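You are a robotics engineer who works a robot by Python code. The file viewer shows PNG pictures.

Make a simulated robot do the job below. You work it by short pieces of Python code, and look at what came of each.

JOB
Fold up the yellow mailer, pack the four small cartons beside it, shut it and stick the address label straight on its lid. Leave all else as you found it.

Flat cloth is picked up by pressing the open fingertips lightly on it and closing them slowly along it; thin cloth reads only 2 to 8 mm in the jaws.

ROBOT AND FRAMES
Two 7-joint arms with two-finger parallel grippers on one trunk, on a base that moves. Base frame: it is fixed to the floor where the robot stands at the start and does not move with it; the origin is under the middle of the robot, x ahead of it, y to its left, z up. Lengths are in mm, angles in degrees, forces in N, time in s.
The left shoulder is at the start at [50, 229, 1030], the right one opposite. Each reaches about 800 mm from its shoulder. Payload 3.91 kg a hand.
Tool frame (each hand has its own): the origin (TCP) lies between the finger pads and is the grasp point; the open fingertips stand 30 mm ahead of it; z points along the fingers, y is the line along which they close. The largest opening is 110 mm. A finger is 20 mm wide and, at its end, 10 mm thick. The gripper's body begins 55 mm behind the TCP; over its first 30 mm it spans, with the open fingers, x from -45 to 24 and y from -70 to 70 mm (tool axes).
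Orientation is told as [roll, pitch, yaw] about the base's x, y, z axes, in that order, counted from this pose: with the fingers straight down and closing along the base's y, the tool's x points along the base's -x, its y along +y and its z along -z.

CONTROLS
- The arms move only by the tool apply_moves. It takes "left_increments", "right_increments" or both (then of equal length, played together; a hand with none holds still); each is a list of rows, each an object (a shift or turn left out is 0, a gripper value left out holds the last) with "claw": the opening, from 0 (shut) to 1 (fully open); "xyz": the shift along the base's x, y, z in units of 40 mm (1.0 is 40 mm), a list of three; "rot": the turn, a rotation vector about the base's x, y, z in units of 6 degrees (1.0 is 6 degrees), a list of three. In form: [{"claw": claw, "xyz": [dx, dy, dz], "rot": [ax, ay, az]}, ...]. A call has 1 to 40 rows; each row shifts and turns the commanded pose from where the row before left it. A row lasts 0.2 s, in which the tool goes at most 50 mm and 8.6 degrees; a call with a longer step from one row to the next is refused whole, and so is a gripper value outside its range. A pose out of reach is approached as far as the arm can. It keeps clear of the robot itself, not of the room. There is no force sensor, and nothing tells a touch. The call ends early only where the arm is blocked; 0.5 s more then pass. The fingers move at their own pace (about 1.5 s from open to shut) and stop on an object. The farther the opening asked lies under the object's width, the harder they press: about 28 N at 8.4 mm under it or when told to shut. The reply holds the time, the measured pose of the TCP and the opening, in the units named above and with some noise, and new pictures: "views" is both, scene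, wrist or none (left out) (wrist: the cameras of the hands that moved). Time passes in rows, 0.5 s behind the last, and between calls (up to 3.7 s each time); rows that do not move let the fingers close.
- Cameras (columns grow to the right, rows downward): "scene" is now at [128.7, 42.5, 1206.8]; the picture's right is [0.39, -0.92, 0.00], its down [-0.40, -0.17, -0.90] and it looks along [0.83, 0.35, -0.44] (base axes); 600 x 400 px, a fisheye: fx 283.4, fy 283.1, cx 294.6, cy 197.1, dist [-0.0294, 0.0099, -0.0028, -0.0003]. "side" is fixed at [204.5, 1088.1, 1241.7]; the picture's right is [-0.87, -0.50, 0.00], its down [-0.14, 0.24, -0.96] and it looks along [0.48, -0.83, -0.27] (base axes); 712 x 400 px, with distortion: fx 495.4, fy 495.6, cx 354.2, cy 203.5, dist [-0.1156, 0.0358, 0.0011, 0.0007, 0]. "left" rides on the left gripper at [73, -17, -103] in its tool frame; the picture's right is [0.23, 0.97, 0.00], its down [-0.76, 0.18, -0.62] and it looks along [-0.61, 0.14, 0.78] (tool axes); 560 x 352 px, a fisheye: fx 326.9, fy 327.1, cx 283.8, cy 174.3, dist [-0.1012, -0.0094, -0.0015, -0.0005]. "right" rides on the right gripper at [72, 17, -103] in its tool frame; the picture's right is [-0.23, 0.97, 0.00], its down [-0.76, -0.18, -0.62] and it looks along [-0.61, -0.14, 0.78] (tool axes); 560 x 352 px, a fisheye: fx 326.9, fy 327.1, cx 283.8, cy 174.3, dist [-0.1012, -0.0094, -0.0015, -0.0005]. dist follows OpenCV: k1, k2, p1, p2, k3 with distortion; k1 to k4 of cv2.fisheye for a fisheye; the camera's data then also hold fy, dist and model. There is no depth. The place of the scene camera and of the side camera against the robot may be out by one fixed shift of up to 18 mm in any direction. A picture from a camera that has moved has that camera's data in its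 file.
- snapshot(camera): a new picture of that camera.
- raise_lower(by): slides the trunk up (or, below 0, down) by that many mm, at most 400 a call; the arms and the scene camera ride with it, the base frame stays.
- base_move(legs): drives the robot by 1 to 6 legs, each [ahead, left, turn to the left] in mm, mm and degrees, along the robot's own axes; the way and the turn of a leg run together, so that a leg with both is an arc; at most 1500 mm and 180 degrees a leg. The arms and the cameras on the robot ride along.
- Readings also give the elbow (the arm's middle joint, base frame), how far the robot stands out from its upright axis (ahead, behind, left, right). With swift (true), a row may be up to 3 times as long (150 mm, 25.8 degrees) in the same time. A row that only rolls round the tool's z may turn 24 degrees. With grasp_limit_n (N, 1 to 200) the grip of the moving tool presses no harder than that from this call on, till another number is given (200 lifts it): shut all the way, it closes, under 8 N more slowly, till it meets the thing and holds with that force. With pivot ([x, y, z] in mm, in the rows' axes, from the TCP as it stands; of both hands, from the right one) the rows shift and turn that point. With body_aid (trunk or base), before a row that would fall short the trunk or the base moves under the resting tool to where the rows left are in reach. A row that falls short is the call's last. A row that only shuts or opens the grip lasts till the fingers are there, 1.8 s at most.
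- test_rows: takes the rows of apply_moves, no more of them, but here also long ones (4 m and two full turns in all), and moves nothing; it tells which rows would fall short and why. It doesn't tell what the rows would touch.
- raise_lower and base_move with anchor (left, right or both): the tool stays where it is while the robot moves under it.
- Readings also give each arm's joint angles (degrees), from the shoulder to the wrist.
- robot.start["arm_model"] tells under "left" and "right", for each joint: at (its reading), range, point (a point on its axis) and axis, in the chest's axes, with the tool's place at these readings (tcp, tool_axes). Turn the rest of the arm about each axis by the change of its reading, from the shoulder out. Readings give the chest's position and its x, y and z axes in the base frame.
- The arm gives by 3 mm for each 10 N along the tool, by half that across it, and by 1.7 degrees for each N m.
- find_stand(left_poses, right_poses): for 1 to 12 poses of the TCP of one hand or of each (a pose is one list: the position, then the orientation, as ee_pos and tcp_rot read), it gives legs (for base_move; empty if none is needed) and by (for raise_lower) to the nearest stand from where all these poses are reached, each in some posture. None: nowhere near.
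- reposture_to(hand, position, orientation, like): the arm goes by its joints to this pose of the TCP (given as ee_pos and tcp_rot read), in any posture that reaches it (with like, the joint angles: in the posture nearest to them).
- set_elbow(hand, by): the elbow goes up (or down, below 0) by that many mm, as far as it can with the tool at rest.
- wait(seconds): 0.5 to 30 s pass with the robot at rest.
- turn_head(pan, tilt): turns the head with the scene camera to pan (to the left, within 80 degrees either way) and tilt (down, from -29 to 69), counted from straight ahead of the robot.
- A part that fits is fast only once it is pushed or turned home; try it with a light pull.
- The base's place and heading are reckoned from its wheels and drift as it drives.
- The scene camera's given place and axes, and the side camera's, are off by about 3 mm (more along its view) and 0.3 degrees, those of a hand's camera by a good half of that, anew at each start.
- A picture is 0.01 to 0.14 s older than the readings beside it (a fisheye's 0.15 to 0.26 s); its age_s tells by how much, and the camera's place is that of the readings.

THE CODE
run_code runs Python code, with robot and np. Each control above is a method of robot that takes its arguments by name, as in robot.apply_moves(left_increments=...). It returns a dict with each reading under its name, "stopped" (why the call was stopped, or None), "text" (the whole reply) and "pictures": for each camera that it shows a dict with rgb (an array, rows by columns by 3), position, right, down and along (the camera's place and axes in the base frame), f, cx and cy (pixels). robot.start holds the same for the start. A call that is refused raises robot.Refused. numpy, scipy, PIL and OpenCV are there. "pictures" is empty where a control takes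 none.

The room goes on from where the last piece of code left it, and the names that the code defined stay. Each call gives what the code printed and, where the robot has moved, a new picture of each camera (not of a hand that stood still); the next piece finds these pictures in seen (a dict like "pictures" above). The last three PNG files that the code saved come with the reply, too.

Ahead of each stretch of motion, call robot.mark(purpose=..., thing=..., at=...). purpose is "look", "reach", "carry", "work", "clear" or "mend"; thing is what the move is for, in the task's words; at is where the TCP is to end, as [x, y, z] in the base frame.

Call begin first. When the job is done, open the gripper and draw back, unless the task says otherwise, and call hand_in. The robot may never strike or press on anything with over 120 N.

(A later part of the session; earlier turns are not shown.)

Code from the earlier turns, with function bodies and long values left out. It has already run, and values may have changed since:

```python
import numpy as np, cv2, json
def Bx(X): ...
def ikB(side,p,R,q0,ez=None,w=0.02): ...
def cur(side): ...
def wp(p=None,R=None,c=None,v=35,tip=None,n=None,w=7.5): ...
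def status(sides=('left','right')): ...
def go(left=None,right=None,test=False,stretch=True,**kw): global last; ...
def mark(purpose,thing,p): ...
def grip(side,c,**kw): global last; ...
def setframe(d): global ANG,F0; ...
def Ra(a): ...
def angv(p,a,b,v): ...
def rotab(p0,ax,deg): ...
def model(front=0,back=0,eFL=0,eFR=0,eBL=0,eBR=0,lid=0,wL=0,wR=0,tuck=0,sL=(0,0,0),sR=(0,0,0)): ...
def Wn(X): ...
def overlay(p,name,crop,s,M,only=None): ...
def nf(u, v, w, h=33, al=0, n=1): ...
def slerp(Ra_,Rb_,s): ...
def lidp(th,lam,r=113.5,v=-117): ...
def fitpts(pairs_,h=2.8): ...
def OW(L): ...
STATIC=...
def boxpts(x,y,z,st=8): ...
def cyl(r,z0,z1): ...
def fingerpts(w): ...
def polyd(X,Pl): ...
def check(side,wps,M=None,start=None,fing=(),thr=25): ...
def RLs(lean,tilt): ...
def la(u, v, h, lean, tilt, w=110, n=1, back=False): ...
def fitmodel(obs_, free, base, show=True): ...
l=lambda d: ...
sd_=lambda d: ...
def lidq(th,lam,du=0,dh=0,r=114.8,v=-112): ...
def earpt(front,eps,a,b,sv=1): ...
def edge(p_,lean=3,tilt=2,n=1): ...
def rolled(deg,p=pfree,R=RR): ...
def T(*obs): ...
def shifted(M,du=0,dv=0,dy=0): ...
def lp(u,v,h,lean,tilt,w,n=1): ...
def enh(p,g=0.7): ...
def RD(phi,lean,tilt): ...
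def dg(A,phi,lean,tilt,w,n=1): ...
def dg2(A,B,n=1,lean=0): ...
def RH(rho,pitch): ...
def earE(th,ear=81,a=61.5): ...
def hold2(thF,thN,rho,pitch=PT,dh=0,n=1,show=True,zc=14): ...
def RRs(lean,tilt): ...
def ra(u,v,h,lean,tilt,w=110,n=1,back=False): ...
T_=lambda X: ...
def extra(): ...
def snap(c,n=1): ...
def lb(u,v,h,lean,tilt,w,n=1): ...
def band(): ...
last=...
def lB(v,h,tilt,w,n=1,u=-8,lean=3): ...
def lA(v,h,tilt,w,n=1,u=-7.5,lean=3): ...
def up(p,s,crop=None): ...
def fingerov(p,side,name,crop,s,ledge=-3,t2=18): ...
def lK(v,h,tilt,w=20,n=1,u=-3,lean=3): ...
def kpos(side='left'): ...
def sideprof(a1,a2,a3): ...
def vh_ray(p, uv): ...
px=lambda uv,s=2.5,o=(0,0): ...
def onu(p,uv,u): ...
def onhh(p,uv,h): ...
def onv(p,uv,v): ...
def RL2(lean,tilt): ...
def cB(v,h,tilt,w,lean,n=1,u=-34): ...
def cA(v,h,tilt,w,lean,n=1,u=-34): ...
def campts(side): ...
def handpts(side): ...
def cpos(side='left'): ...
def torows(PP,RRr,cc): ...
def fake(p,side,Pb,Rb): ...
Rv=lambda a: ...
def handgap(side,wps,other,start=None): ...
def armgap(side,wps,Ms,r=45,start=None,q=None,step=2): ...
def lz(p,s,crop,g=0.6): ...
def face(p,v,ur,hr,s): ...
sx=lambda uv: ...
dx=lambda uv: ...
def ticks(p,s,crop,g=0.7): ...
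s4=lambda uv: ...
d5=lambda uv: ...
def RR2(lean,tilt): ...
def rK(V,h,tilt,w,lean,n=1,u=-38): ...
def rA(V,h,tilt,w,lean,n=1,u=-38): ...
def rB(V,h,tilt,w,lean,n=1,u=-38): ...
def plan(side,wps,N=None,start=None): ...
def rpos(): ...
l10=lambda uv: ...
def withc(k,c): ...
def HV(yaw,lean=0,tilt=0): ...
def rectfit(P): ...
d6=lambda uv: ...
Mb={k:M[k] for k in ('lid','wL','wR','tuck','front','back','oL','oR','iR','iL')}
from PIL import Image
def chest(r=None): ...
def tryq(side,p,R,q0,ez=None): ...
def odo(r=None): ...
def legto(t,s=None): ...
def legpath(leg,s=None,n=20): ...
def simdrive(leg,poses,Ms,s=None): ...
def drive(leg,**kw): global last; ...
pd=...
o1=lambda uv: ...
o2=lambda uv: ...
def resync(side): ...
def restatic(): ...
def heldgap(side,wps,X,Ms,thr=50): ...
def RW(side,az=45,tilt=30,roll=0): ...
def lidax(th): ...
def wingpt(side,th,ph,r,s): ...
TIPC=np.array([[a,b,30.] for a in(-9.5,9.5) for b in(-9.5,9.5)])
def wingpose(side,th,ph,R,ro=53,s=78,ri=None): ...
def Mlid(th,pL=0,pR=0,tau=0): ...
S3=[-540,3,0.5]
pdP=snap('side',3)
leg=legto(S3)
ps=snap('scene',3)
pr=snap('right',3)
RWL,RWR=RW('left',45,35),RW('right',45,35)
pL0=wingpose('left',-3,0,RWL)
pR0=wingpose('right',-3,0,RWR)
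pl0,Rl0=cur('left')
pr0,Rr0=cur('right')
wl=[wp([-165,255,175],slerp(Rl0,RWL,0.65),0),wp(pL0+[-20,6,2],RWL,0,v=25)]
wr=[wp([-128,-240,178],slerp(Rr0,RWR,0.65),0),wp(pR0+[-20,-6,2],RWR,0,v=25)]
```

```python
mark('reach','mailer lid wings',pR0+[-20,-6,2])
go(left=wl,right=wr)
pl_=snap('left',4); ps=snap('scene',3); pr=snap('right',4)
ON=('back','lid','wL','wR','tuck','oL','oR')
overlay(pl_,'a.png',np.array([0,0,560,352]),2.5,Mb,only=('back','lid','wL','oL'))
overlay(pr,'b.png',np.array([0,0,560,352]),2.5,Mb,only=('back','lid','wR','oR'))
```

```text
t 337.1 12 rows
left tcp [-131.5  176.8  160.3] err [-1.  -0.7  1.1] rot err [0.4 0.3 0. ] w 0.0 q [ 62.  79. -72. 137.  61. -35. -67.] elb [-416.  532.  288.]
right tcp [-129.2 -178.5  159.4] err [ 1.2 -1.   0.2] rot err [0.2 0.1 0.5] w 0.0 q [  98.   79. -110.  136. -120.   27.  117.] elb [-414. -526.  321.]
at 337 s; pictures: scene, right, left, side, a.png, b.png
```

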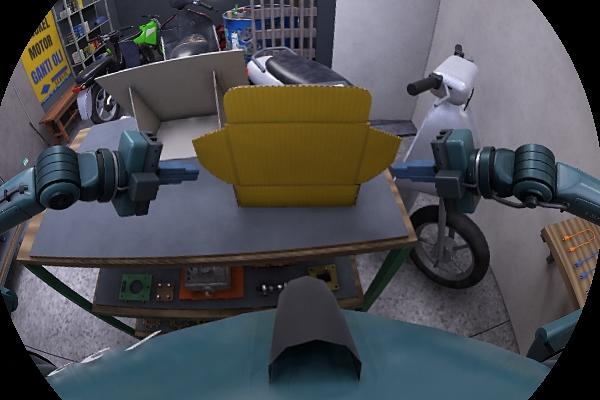

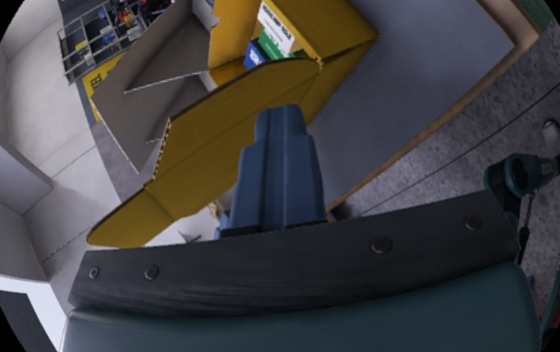

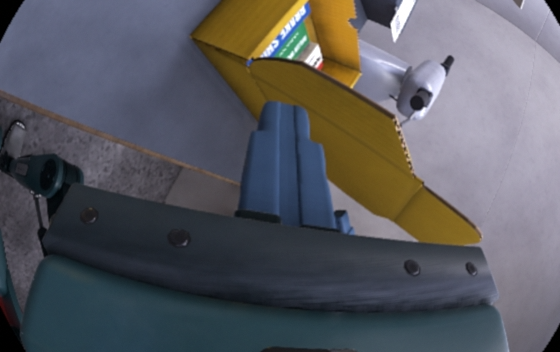

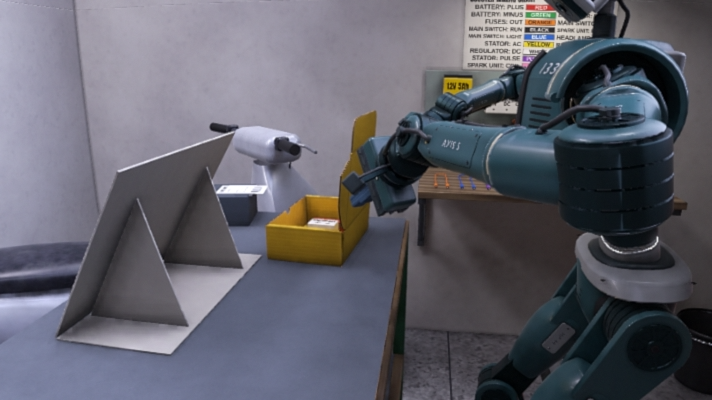

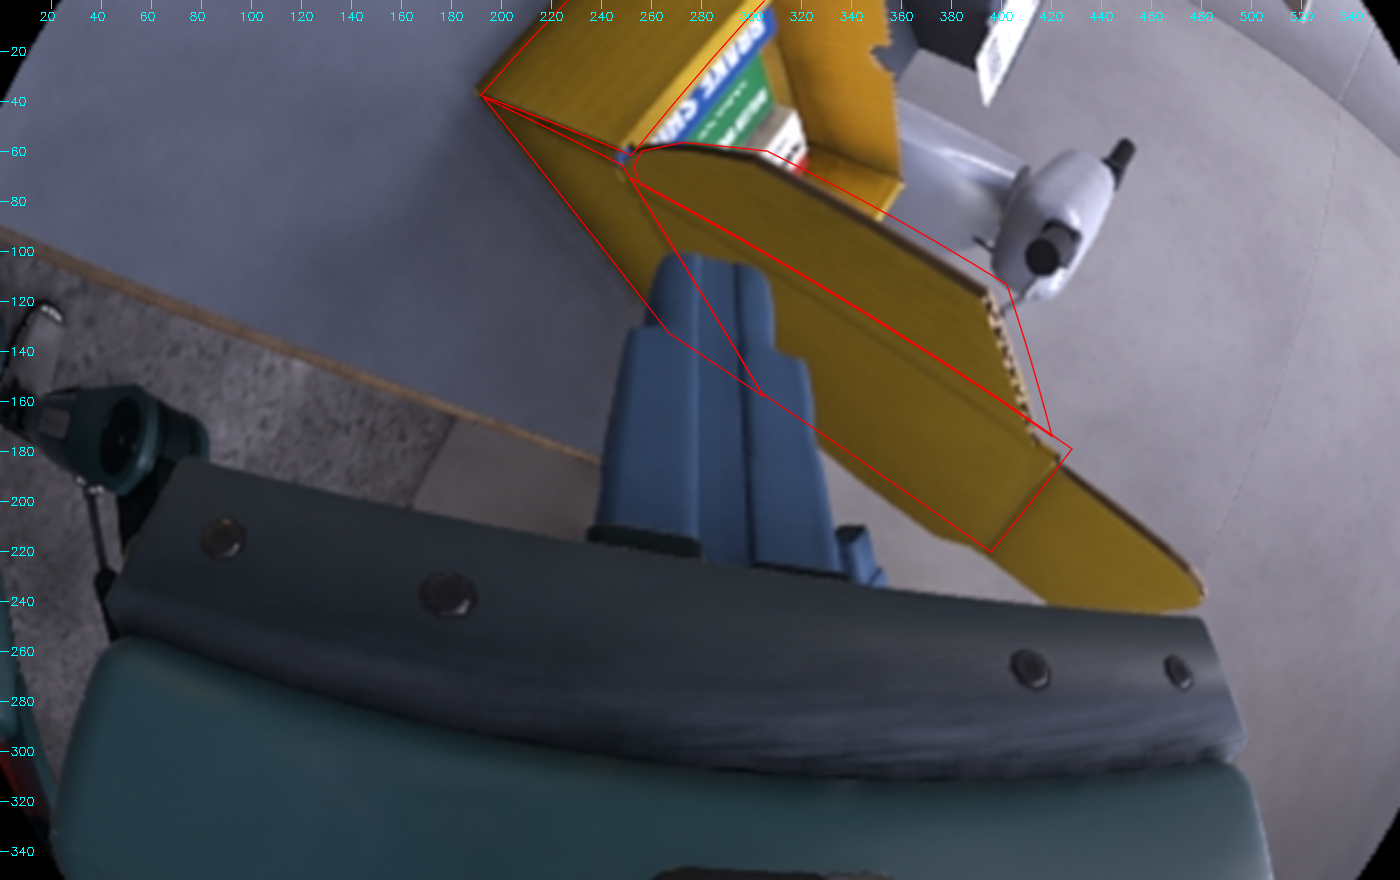

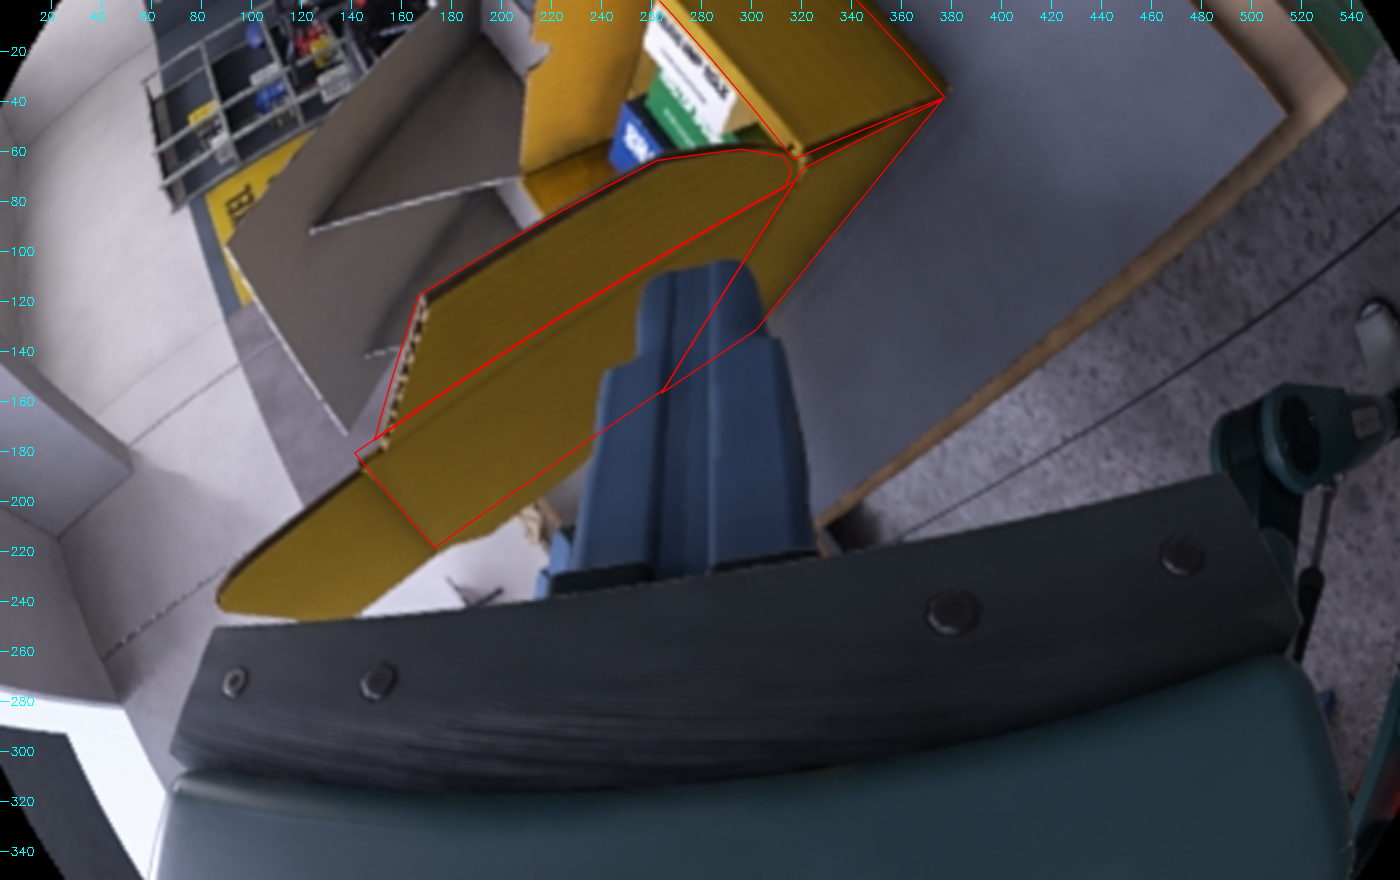

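```python
plH,prH=pl_,pr
base=dict(front=88,back=87,sL=(90,90,90),sR=(90,90,90))
oL=[(plH,'wL',5,px((988,291))),(plH,'wL',4,px((757,157))),(plH,'wL',6,px((1034,440))),(plH,None,[-74,115.4,1.5],px((476,91))),(plH,None,[74,-107,72],px((899,183))),(plH,None,[-73,111,72.5],px((628,148))),(plH,None,[75,11,70],px((890,45))),(plH,None,[75,-11,70],px((892,73)))]
oR=[(prH,'wR',5,px((424,295))),(prH,'wR',4,px((662,160))),(prH,'wR',6,px((383,447))),(prH,None,[-74,-115.4,1.5],px((950,89))),(prH,None,[74,107,72],px((523,177))),(prH,None,[-73,-111,72.5],px((796,150))),(prH,None,[75,-11,70],px((533,42))),(prH,None,[75,11,70],px((529,67)))]
fitmodel(oL,dict(du=0,dv=0,lid=0),base); fitmodel(oR,dict(du=0,dv=0,lid=0),base); fitmodel(oL+oR,dict(du=0,dv=0,dy=0,lid=0),base)
for p_,uv in ((plH,(988,291)),(plH,(757,157)),(prH,(424,295)),(prH,(662,160))):
    print([np.round(onu(p_,px(uv),u),1) for u in (-80,-83,-86)])
```

```text
{'du': -0.7, 'dv': 3.0, 'lid': -1.7} res [ 3.3  1.2 -0.5 -2.5  3.7  3.3 -1.9 -1.1  2.3 -0.9  1.8  2.6 -0.   0.7  0.5  0.9]
{'du': 0.3, 'dv': -3.8, 'lid': -1.5} res [-0.   1.2  0.9 -2.3 -1.9  0.   0.6 -0.6 -1.7 -0.8 -2.7  1.7  0.1  0.2  0.4  1.5]
{'du': 0.9, 'dv': -0.6, 'dy': 0.1, 'lid': -1.6} res [ 4.1  2.2  2.5 -0.2  4.   2.5  1.1  0.2  2.9 -0.5  4.6  4.   0.8  1.8  1.3  1.9 -0.3  2.4 -1.2 -0.3 -1.7  0.1 -1.6  0.6 -1.9  0.2 -4.6  3.  -0.3  1.7  0.1
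  2.9]
[array([-80. , 149.6, 184. ]), array([-83. , 156.2, 185. ]), array([-86. , 162.8, 186. ])]
[array([-80. , 158. , 130.3]), array([-83. , 164.2, 133.8]), array([-86. , 170.4, 137.2])]
[array([ -80. , -154.7,  186.2]), array([ -83. , -161.5,  187.1]), array([ -86. , -168.2,  187.9])]
[array([ -80. , -161.3,  132. ]), array([ -83. , -167.8,  135.4]), array([ -86. , -174.3,  138.9])]
at 337 s; pictures: none, as the robot has not moved
```

```python
setframe([0.5,-0.5,0]); restatic()
def wseq(seq):
    return {s:[wp(wingpose(s,th,ph,R,**kw),R,0,n=n) for th,ph,n,kw in seq] for s,R in (('left',RWL),('right',RWR))}
w=wseq([(-4.6,0,1.5,{}),(6,7,1.5,{}),(13,15,1.3,{}),(16,30,1.5,{}),(15,50,1.8,{})])
mark('work','mailer lid wings',w['right'][-1]['p'])
go(**w)
def look3(Mm=None,onlyL=('lid','wL','oL','tuck'),onlyR=('lid','wR','oR','tuck')):
    global pl_,pr,ps,pd
    pl_=snap('left',3); ps=snap('scene',3); pr=snap('right',3); pd=snap('side',3)
    overlay(pl_,'a.png',np.array([100,0,560,270]),3,Mm,only=onlyL)
    overlay(pr,'b.png',np.array([0,0,460,270]),3,Mm,only=onlyR)
    overlay(ps,'c.png',np.array([160,40,440,240]),4.5,Mm,only=('back','lid','wL','wR','tuck'))
look3(Mlid(15,50,50))
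```

```text
t 339.2 8 rows
left tcp [-46.4 155.7 148.7] err [0.6 0.9 0.4] rot err [0.4 0.3 0. ] w 0.0 q [ 68.  64. -75. 120.  65. -37. -73.] elb [-343.  499.  260.]
right tcp [ -46.9 -155.6  147.8] err [ 0.1 -0.8 -0.5] rot err [0.1 0.  0.5] w 0.0 q [  98.   63. -110.  119. -115.   23.  116.] elb [-337. -495.  329.]
at 339 s; pictures: scene, right, left, side, a.png, b.png, c.png
```

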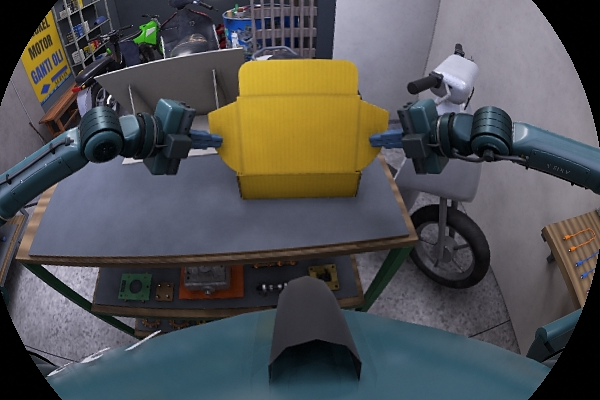

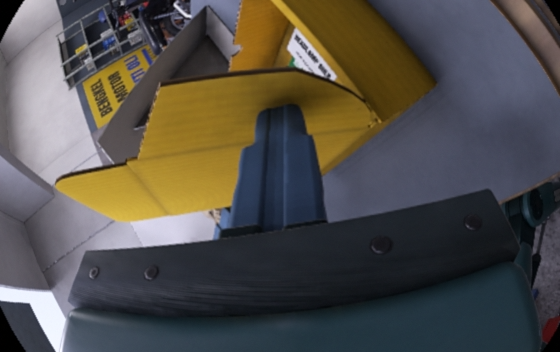

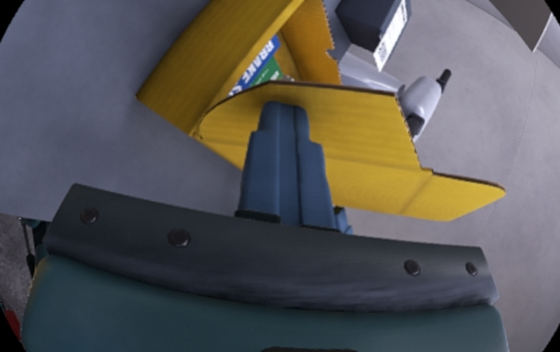

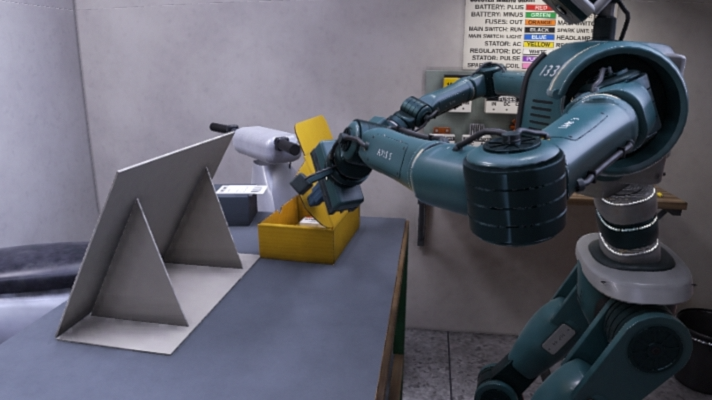

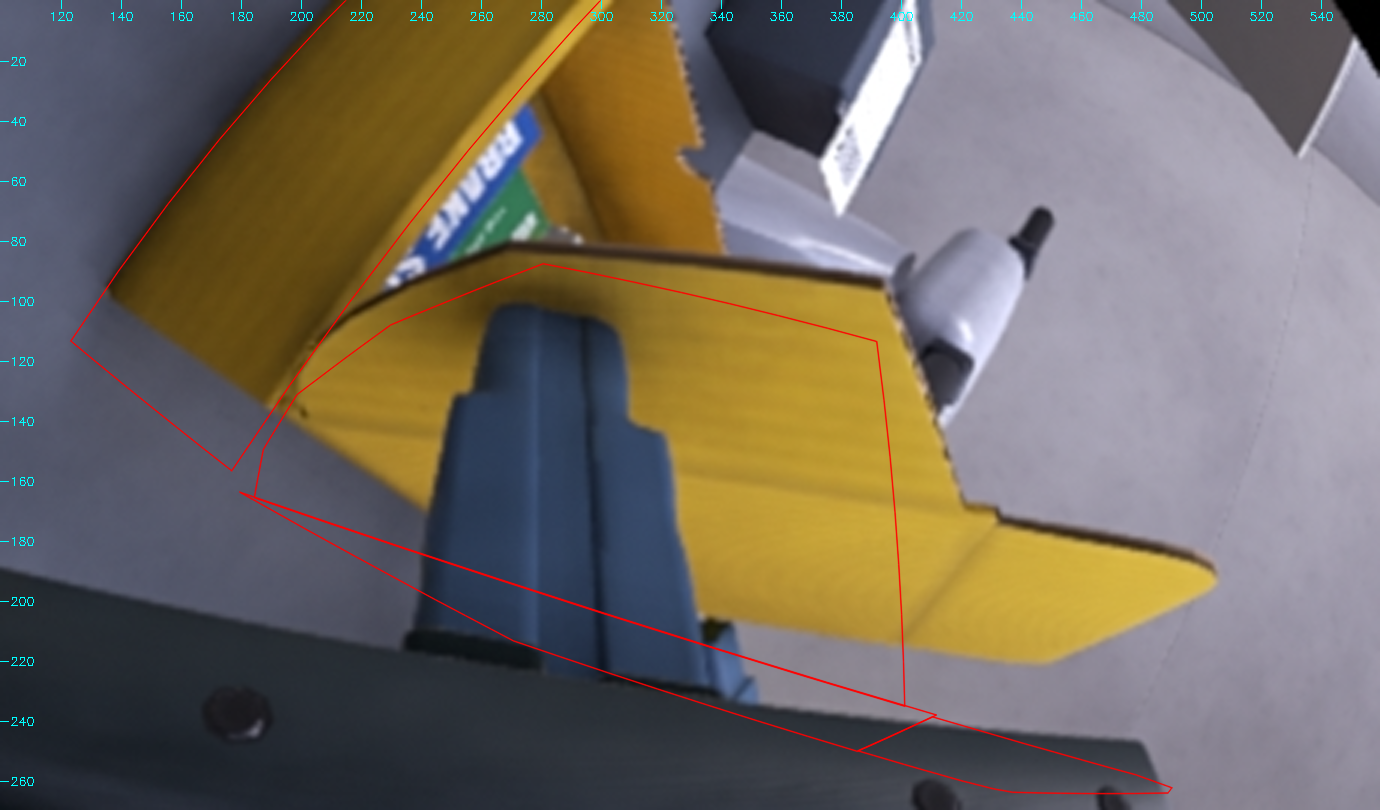

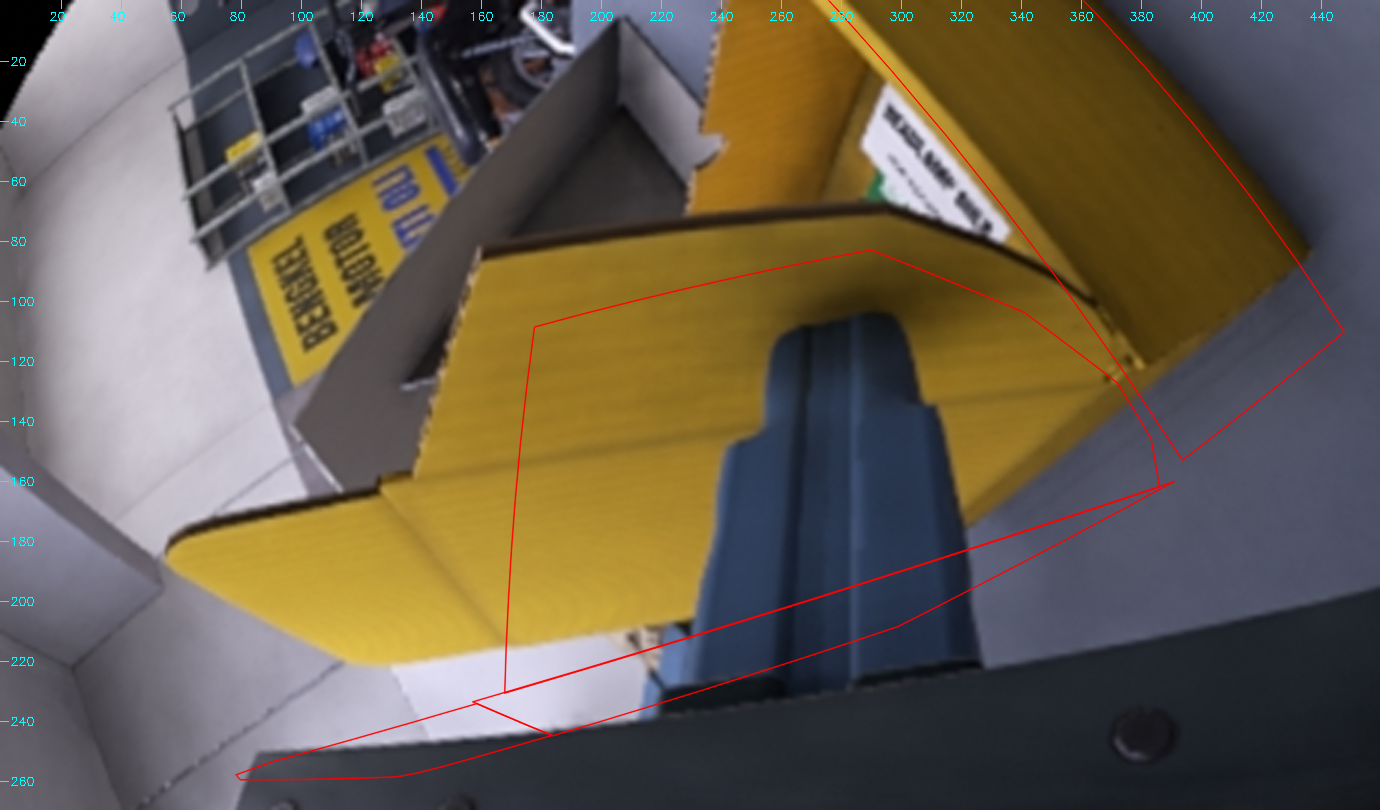

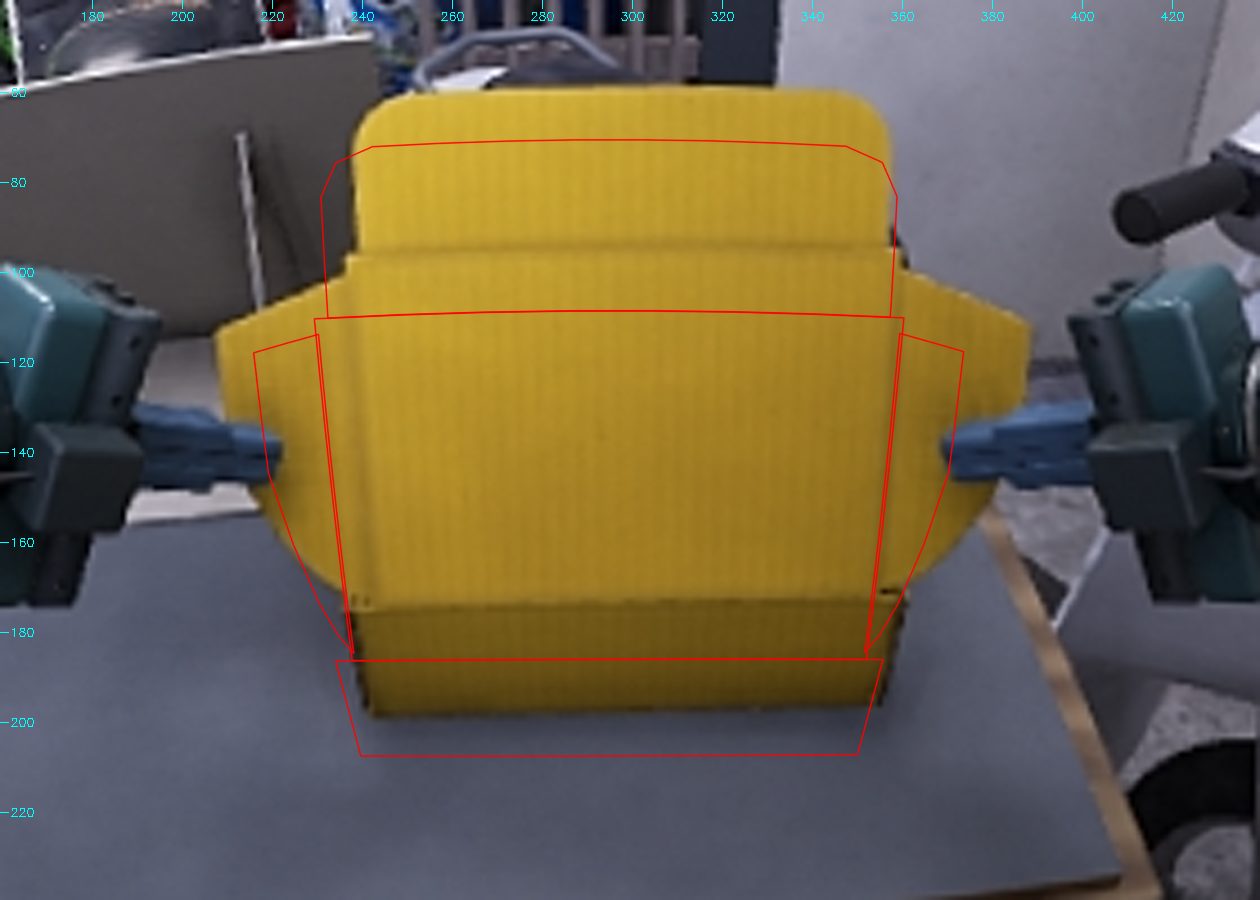

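```python
plI,prI,psI,pdI=pl_,pr,ps,pd
a=lambda uv:px(uv,3,(100,0)); b=lambda uv:px(uv,3,(0,0))
oL=[(plI,'wL',5,a((886,286))),(plI,'wL',4,a((512,247))),(plI,'wL',6,a((963,503))),(plI,'lid',2,a((998,510))),(plI,None,[-74,115.4,1.5],a((106,293))),(plI,None,[-73,113,72],a((268,400))),(plI,None,[75,11,70],a((701,146))),(plI,None,[75,-11,70],a((714,182)))]
oR=[(prI,'wR',5,b((481,255))),(prI,'wR',4,b((886,209))),(prI,'wR',6,b((414,474))),(prI,'lid',1,b((379,482))),(prI,None,[-74,-115.4,1.5],b((1311,253))),(prI,None,[-73,-113,72],b((1147,368))),(prI,None,[75,-11,70],b((702,133))),(prI,None,[75,11,70],b((692,172)))]
fitmodel(oL,dict(du=20,dv=0,lid=25,wL=15),base); fitmodel(oR,dict(du=20,dv=0,lid=25,wR=15),base); fI=fitmodel(oL+oR,dict(du=20,dv=0,dy=0,lid=25,wL=15,wR=15,back=87),base)
Image.fromarray(ticks(pdI,6,(210,100,380,280))).save('a.png')
print('sign base corner',onhh(pdP,px((108,627),5,(240,130)),3),'box corner before',onhh(pdP,px((140,644),5,(240,130)),1))
```

```text
{'du': 16.6, 'dv': -1.0, 'lid': 27.1, 'wL': 10.7} res [ 1.6 -1.9 -4.8  1.   2.5  1.3  1.1 -0.1 -0.5 -3.1  5.3  0.9  1.1  3.8 -0.9  3.6]
{'du': 22.2, 'dv': -1.3, 'lid': 26.0, 'wR': 9.6} res [ 5.8 -2.3  4.6  1.   3.2  1.3  4.5 -0.3 -3.2 -0.5 -9.6 -1.1 -0.6 -2.2  0.5 -3.2]
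{'du': 18.4, 'dv': -0.6, 'dy': 1.3, 'lid': 21.4, 'wL': 11.2, 'wR': 6.1, 'back': 91.0} res [ 5.3  0.1 -0.5 -0.2  5.2  2.6  3.8  1.4 -0.1 -1.5  5.6  2.6  1.6  1.5 -0.1  1.2  0.9 -0.5  0.6  0.3  0.8 -0.8  2.2 -2.3 -1.6  0.2 -7.7 -0.2  0.9  1.5  2.1
  0.6]
sign base corner [100.8  85.    3. ] box corner before [82.7 93.9  1. ]
at 339 s; pictures: a.png
```

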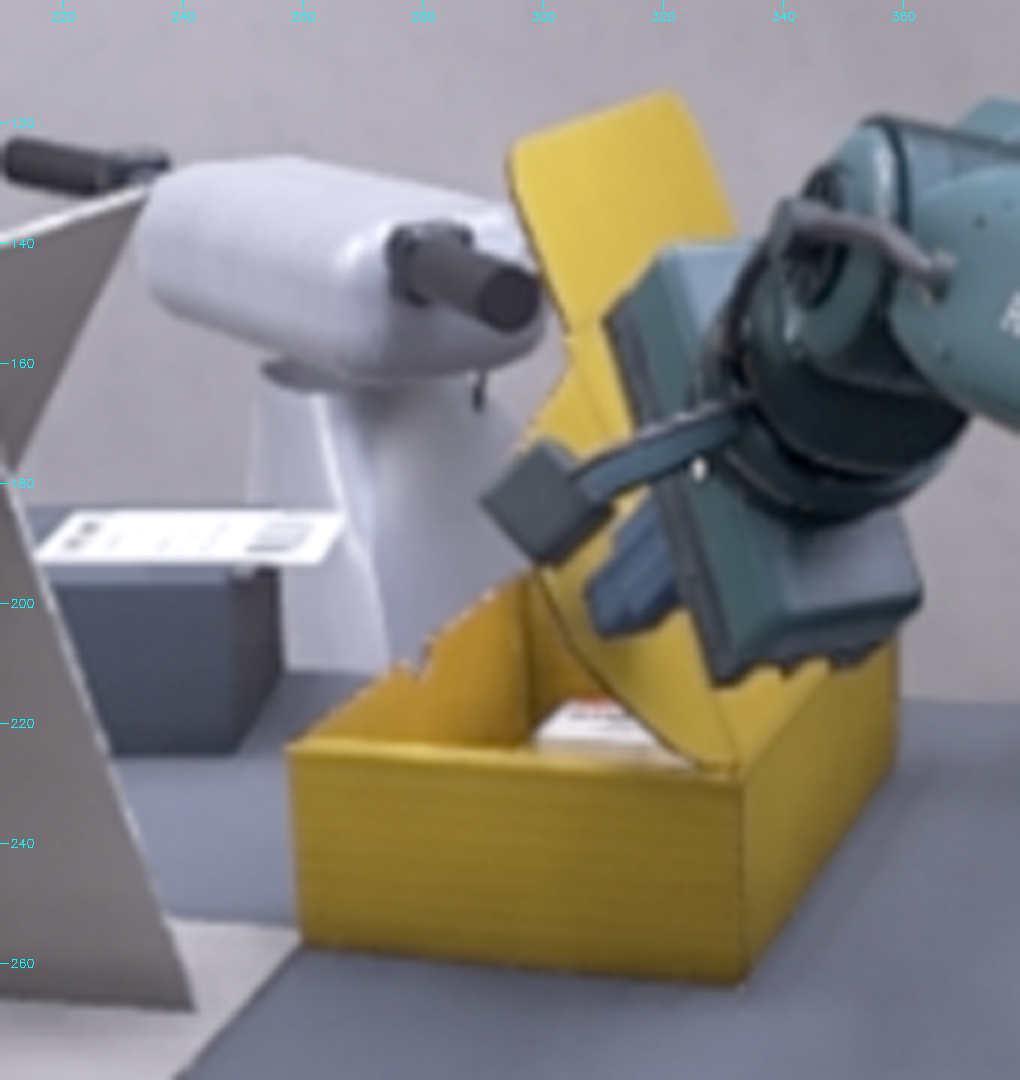

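```python
setframe([18.4,-0.6,1.0]); SB={k:Bx(v) for k,v in STATIC.items()}
status()
AZ=62
RWL2,RWR2=RW('left',AZ,35),RW('right',AZ,35)
def tipedge(R):
    C=TIPC@R.T; top=np.argsort(-C[:,2])[:2]; o=top[np.argmax(TIPC[top,0])]; i=top[np.argmin(TIPC[top,0])]; return C[o],C[i]
def edgepose(side,th,ph,R,s=95,az=AZ,f=0.45,r=60):
    Co,Ci=tipedge(R)
    if ph<=az: X=wingpt(side,th,ph,r,s)[0]; return X-(Ci+f*(Co-Ci))
    X=wingpt(side,th,ph,r-19*f,s)[0]; return X-Ci
SEQ=[(-2,0),(3,8),(6,18),(7,32),(7,48),(7,62),(7,80),(7,99),(28,99),(46,99)]
for side,R in (('left',RWL2),('right',RWR2)):
    q=np.array(last[side+'_joint angles'],float)
    for th,ph in SEQ:
        p=edgepose(side,th,ph,R); q,e=ikB(side,p,R,q); Mm=Mlid(th,ph,ph)
        X=p+handpts(side)@R.T; Fg=p+fingerpts(0)@R.T
        print(side,th,ph,np.round(p,1),'e',round(e,1),np.round(q),'hand',{k:round(float(polyd(X,Mm[k]).min())) for k in ('lid','tuck','w'+side[0].upper(),'o'+side[0].upper())},'fing wall',round(float(polyd(Fg,Mm['o'+side[0].upper()]).min())),{k:round(float(polyd(X,SB[k]).min())) for k in ('signboard','gusR','bar')})
```

```text
left tcp [-62.1 157.4 148.7] err [0.6 0.9 0.4] rot err [0.4 0.3 0. ] w 0.0 q [ 68.  64. -75. 120.  65. -37. -73.] elb [-352.  505.  260.]
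right tcp [ -68.  -153.9  147.8] err [ 0.1 -0.8 -0.5] rot err [ 0.1 -0.   0.5] w 0.0 q [  98.   63. -110.  119. -115.   23.  116.] elb [-364. -488.  329.]
left -2 0 [-95.  191.  174.3] e 0.0 [  63.   72.  -65.  118.  104.  -41. -116.] hand {'lid': 99, 'tuck': 92, 'wL': 72, 'oL': 178} fing wall 97 {'signboard': 145, 'gusR': 223, 'bar': 513}
left 3 8 [-78.3 190.6 173.9] e 0.0 [  64.   69.  -65.  114.  104.  -42. -118.] hand {'lid': 97, 'tuck': 91, 'wL': 73, 'oL': 171} fing wall 95 {'signboard': 128, 'gusR': 209, 'bar': 505}
left 6 18 [-63.2 188.5 172.1] e 0.0 [  64.   67.  -65.  111.  104.  -43. -119.] hand {'lid': 92, 'tuck': 87, 'wL': 73, 'oL': 163} fing wall 92 {'signboard': 113, 'gusR': 195, 'bar': 496}
left 7 32 [-48.3 182.6 170. ] e 0.0 [  65.   64.  -65.  107.  104.  -44. -119.] hand {'lid': 84, 'tuck': 78, 'wL': 74, 'oL': 154} fing wall 87 {'signboard': 99, 'gusR': 180, 'bar': 484}
left 7 48 [-35.4 172.1 168.4] e 0.0 [  66.   61.  -66.  105.  102.  -44. -118.] hand {'lid': 73, 'tuck': 65, 'wL': 73, 'oL': 142} fing wall 80 {'signboard': 88, 'gusR': 163, 'bar': 469}
left 7 62 [-26.7 160.4 167.3] e 0.0 [  67.   58.  -67.  103.  101.  -44. -117.] hand {'lid': 63, 'tuck': 53, 'wL': 65, 'oL': 131} fing wall 74 {'signboard': 80, 'gusR': 149, 'bar': 455}
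left 7 80 [-21.1 145.3 167.6] e 0.0 [  68.   55.  -67.  102.   99.  -44. -115.] hand {'lid': 50, 'tuck': 39, 'wL': 54, 'oL': 118} fing wall 71 {'signboard': 76, 'gusR': 137, 'bar': 439}
left 7 99 [-20.5 128.3 167.5] e 0.0 [  68.   53.  -68.  102.   96.  -44. -111.] hand {'lid': 36, 'tuck': 23, 'wL': 40, 'oL': 105} fing wall 70 {'signboard': 77, 'gusR': 129, 'bar': 424}
left 28 99 [  7.  128.3 139.3] e 0.0 [  66.   49.  -69.   94.   98.  -43. -118.] hand {'lid': 32, 'tuck': 29, 'wL': 35, 'oL': 88} fing wall 42 {'signboard': 64, 'gusR': 98, 'bar': 408}
left 46 99 [ 21.1 128.3 108.7] e 0.0 [  63.   46.  -69.   89.   99.  -41. -124.] hand {'lid': 39, 'tuck': 41, 'wL': 40, 'oL': 72} fing wall 12 {'signboard': 67, 'gusR': 80, 'bar': 399}
right -2 0 [ -95.  -191.   174.3] e 0.0 [ 87.  72. -92. 114. -63.  36.  53.] hand {'lid': 99, 'tuck': 92, 'wR': 72, 'oR': 178} fing wall 97 {'signboard': 376, 'gusR': 455, 'bar': 194}
right 3 8 [ -78.3 -190.6  173.9] e 0.0 [ 87.  69. -92. 111. -62.  37.  51.] hand {'lid': 97, 'tuck': 91, 'wR': 73, 'oR': 171} fing wall 95 {'signboard': 368, 'gusR': 446, 'bar': 179}
right 6 18 [ -63.2 -188.5  172.1] e 0.0 [ 86.  67. -92. 107. -61.  37.  50.] hand {'lid': 92, 'tuck': 87, 'wR': 73, 'oR': 163} fing wall 92 {'signboard': 358, 'gusR': 437, 'bar': 164}
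right 7 32 [ -48.3 -182.6  170. ] e 0.0 [ 86.  64. -91. 104. -61.  37.  50.] hand {'lid': 84, 'tuck': 78, 'wR': 74, 'oR': 154} fing wall 87 {'signboard': 346, 'gusR': 425, 'bar': 148}
right 7 48 [ -35.4 -172.1  168.4] e 0.0 [ 86.  61. -92. 101. -61.  37.  50.] hand {'lid': 73, 'tuck': 65, 'wR': 73, 'oR': 142} fing wall 80 {'signboard': 331, 'gusR': 409, 'bar': 134}
right 7 62 [ -26.7 -160.4  167.3] e 0.0 [ 86.  58. -92. 100. -62.  36.  51.] hand {'lid': 63, 'tuck': 53, 'wR': 65, 'oR': 131} fing wall 74 {'signboard': 316, 'gusR': 395, 'bar': 124}
right 7 80 [ -21.1 -145.3  167.6] e 0.0 [ 87.  56. -93.  99. -63.  35.  54.] hand {'lid': 50, 'tuck': 39, 'wR': 54, 'oR': 118} fing wall 71 {'signboard': 300, 'gusR': 379, 'bar': 118}
right 7 99 [ -20.5 -128.3  167.5] e 0.0 [ 88.  54. -94.  99. -66.  34.  57.] hand {'lid': 36, 'tuck': 23, 'wR': 40, 'oR': 105} fing wall 70 {'signboard': 285, 'gusR': 364, 'bar': 117}
right 28 99 [   7.  -128.3  139.3] e 0.0 [ 83.  49. -92.  91. -63.  34.  50.] hand {'lid': 32, 'tuck': 29, 'wR': 35, 'oR': 88} fing wall 42 {'signboard': 273, 'gusR': 347, 'bar': 80}
right 46 99 [  21.1 -128.3  108.7] e 0.0 [ 79.  46. -91.  86. -61.  33.  44.] hand {'lid': 39, 'tuck': 41, 'wR': 40, 'oR': 72} fing wall 12 {'signboard': 270, 'gusR': 337, 'bar': 59}
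at 339 s; pictures: none, as the robot has not moved
```

```python
def mir(p): return [p[0],-p[1],p[2]]
pts=[([-92,160,156],47),([-113,173,164],53),([-109,197,172],60),([-96,202,174],AZ)]
w={'left':[wp(p,RW('left',a,35),0,v=20) for p,a in pts],'right':[wp(mir(p),RW('right',a,35),0,v=20) for p,a in pts]}
mark('mend','mailer lid wings',mir(pts[-1][0]))
go(**w)
look3(Mlid(-2,0,0))
```

```text
t 340.8 5 rows
left tcp [-96.3 200.8 174.5] err [-0.3 -1.2  0.5] rot err [ 0.6  0.1 -0.1] w 0.0 q [  68.   74.  -72.  117.  107.  -40. -119.] elb [-398.  528.  284.]
right tcp [ -95.1 -202.3  173.6] err [ 0.9 -0.3 -0.4] rot err [0.1 0.  0.2] w 0.0 q [  98.   73. -106.  113.  -55.   34.   45.] elb [-410. -511.  329.]
at 341 s; pictures: scene, right, left, side, a.png, b.png, c.png
```

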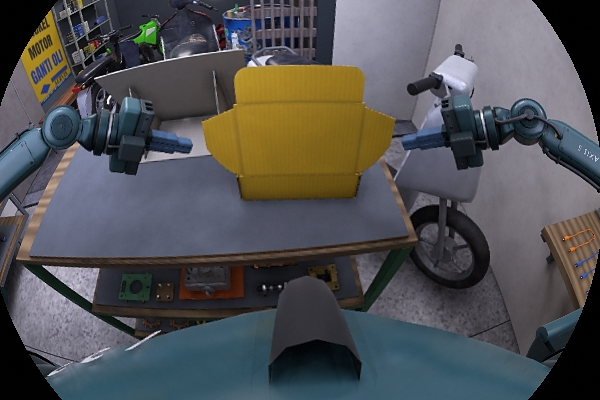

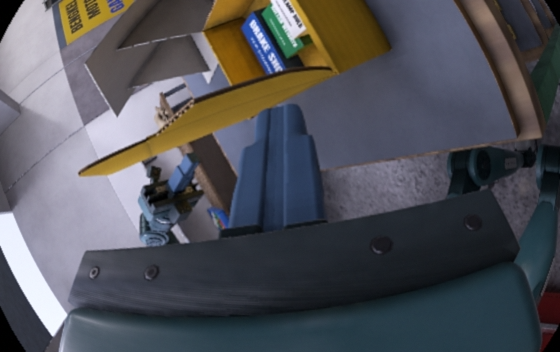

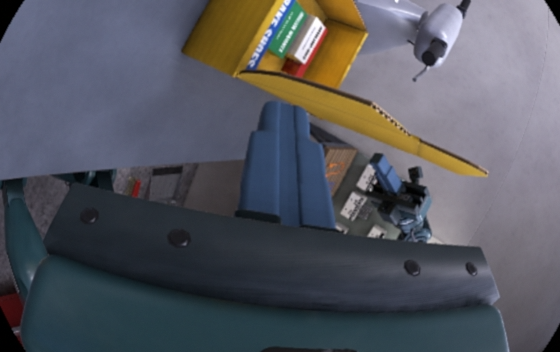

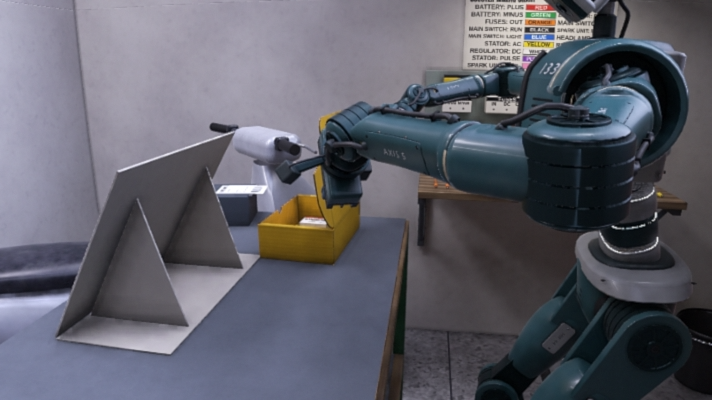

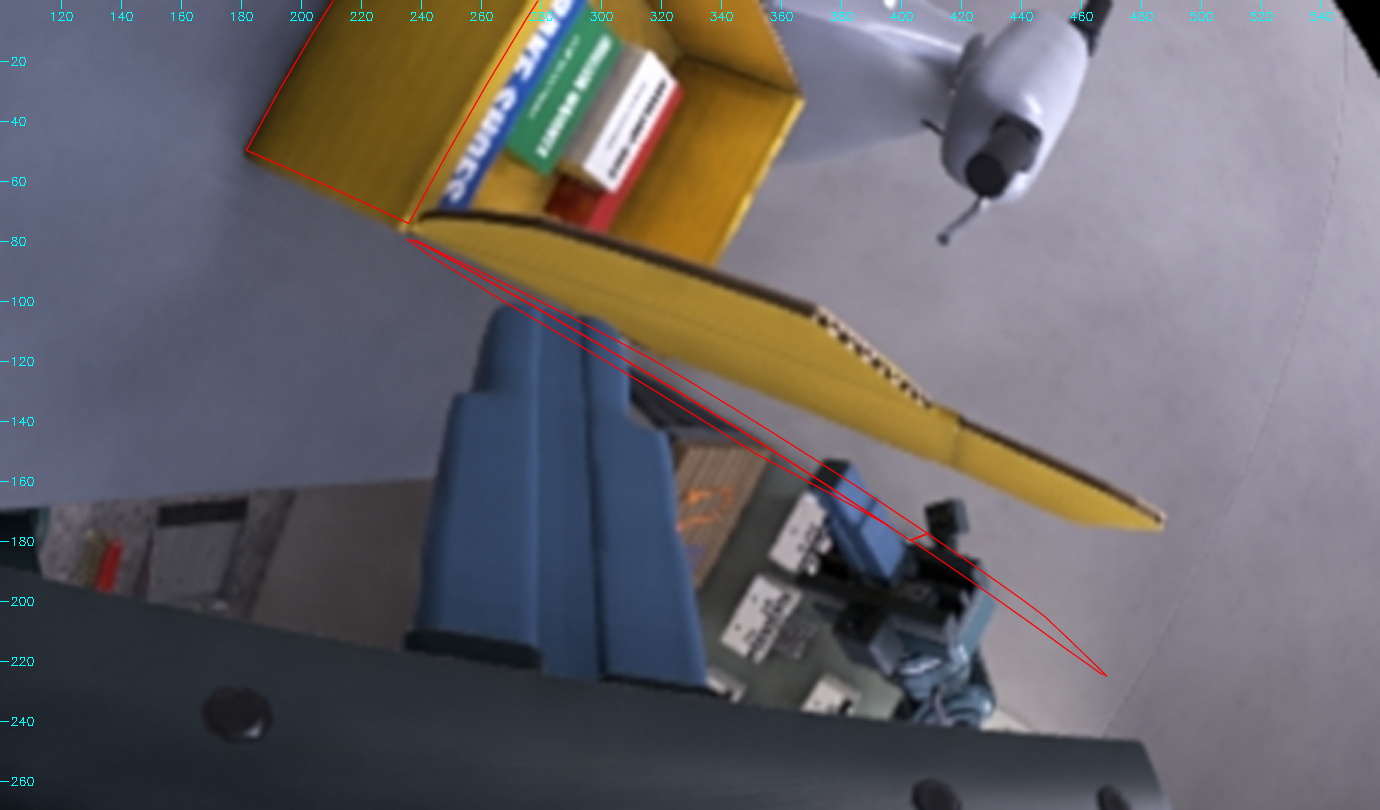

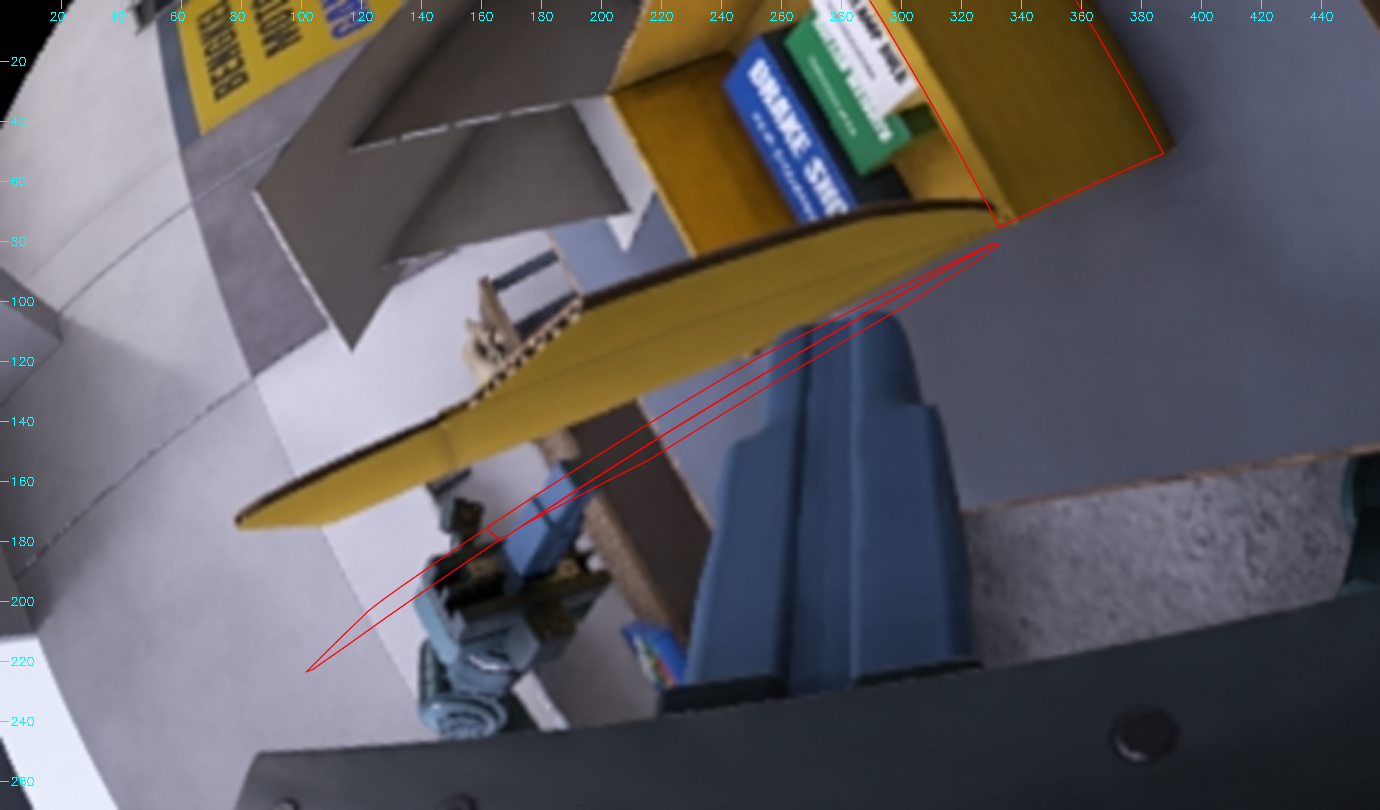

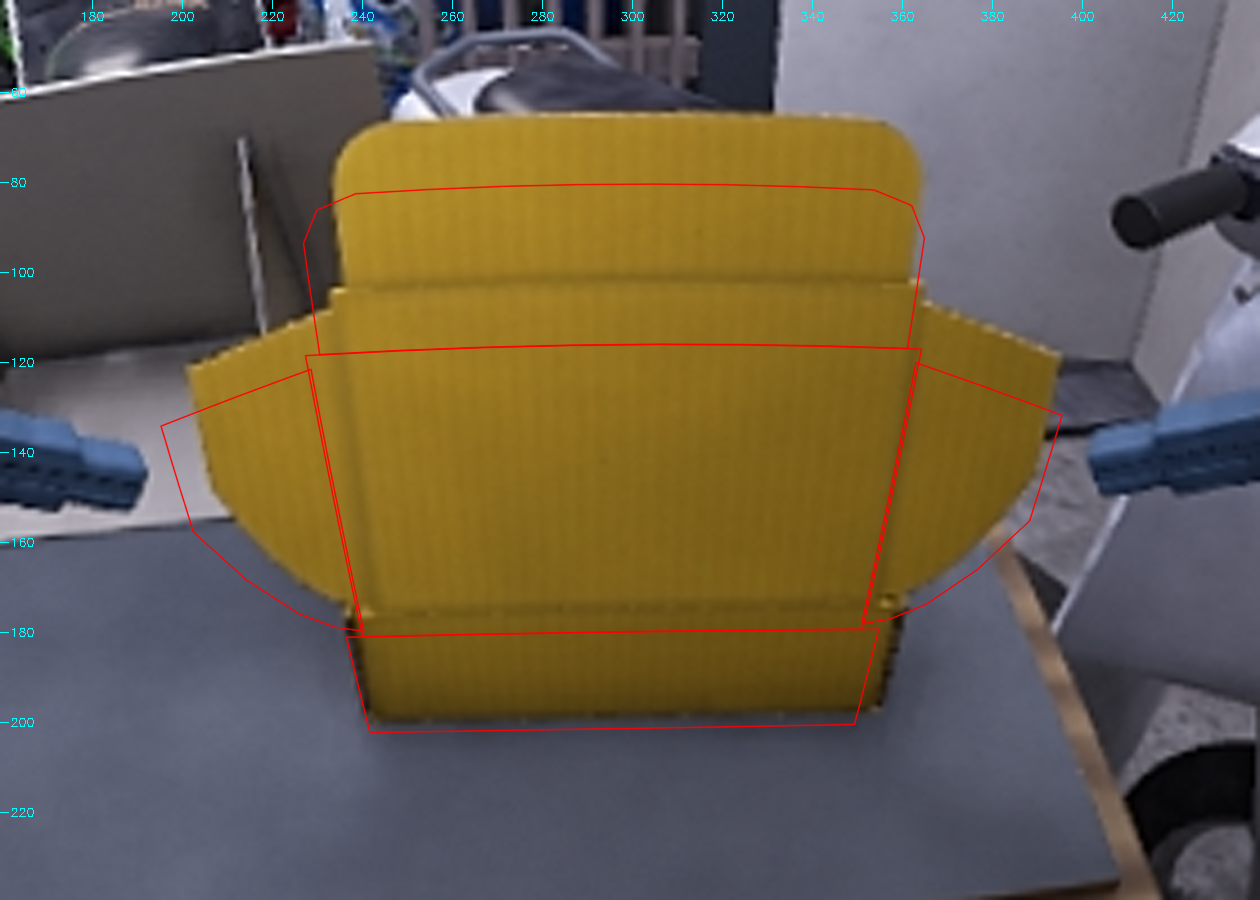

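```python
plJ,prJ,psJ=pl_,pr,ps
oL=[(plJ,'wL',5,a((816,310))),(plJ,'wL',4,a((533,219))),(plJ,'wL',6,a((930,405))),(plJ,'lid',2,a((962,419))),(plJ,None,[-74,115.4,1.5],a((244,155))),(plJ,None,[-74,113,72],a((404,231))),(plJ,None,[74,-107,72],a((801,100))),(plJ,None,[72,-106,4],a((686,55)))]
oR=[(prJ,'wR',5,b((582,302))),(prJ,'wR',4,b((866,208))),(prJ,'wR',6,b((472,403))),(prJ,'lid',1,b((439,416))),(prJ,None,[-74,-115.4,1.5],b((1175,148))),(prJ,None,[-74,-113,72],b((1012,222))),(prJ,None,[74,107,72],b((611,95))),(prJ,None,[72,106,4],b((728,54)))]
base=dict(front=88,back=90,sL=(90,90,90),sR=(90,90,90))
fitmodel(oL,dict(du=0,dv=0,lid=9,wL=0),base); fitmodel(oR,dict(du=0,dv=0,lid=9,wR=0),base); fJ=fitmodel(oL+oR,dict(du=0,dv=0,dy=0,lid=9,wL=0,wR=0,back=90),base)
for p_,uv,sg in ((plJ,a((816,310)),1),(plJ,a((533,219)),1),(prJ,b((582,302)),-1),(prJ,b((866,208)),-1)):
    print([np.round(onv(p_,uv,sg*v),1) for v in (161,164,167)])
c5=lambda uv:px(uv,4.5,(160,40))
for uv in ((188,367),(1061,354),(211,490),(1036,472)): print('scene',onu(psJ,c5(uv),-56 if uv[1]<400 else -64))
for uv in ((147,473),(1088,455)): print('scene tip',onu(psJ,c5(uv),-89))
```

```text
{'du': -2.6, 'dv': 0.3, 'lid': 9.1, 'wL': 1.8} res [ 1.7 -0.2  0.2  0.9  3.6  1.5  1.2 -0.  -2.5 -0.1  0.4  0.5  0.5 -0.6 -2.1 -0.5]
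{'du': -0.4, 'dv': -3.7, 'lid': 8.6, 'wR': 3.1} res [-0.8 -0.8  1.1  0.8 -2.1  1.   0.6 -0.1  0.1  0.2 -2.6  1.2 -0.3 -1.9  1.9 -3.1]
{'du': -1.3, 'dv': -1.3, 'dy': 0.4, 'lid': 12.1, 'wL': 3.1, 'wR': 3.7, 'back': 87.7} res [ 1.5 -0.5  0.9  2.2  3.   2.   0.5  0.4 -0.8  0.1  2.1  0.6  1.2 -1.3 -1.4 -1.2 -0.8 -1.6  0.7  2.3 -1.5  0.7  1.2 -0.6 -1.1  0.8 -3.8  1.8 -0.2 -0.3  1.9
 -1.5]
[array([-55.8, 161. , 185.4]), array([-56.2, 164. , 186.1]), array([-56.6, 167. , 186.8])]
[array([-63.6, 161. , 131.2]), array([-63.8, 164. , 132.9]), array([-64. , 167. , 134.7])]
[array([ -52.8, -161. ,  185.2]), array([ -53.2, -164. ,  185.8]), array([ -53.6, -167. ,  186.5])]
[array([ -60. , -161. ,  130.1]), array([ -60.3, -164. ,  131.7]), array([ -60.6, -167. ,  133.4])]
scene [-56.  157.6 196.1]
scene [ -56.  -169.4  198.6]
scene [-64.  157.9 142. ]
scene [ -64.  -168.6  146.4]
scene tip [-89.  171.1 172.6]
scene tip [ -89.  -175.8  175.8]
at 341 s; pictures: none, as the robot has not moved
```

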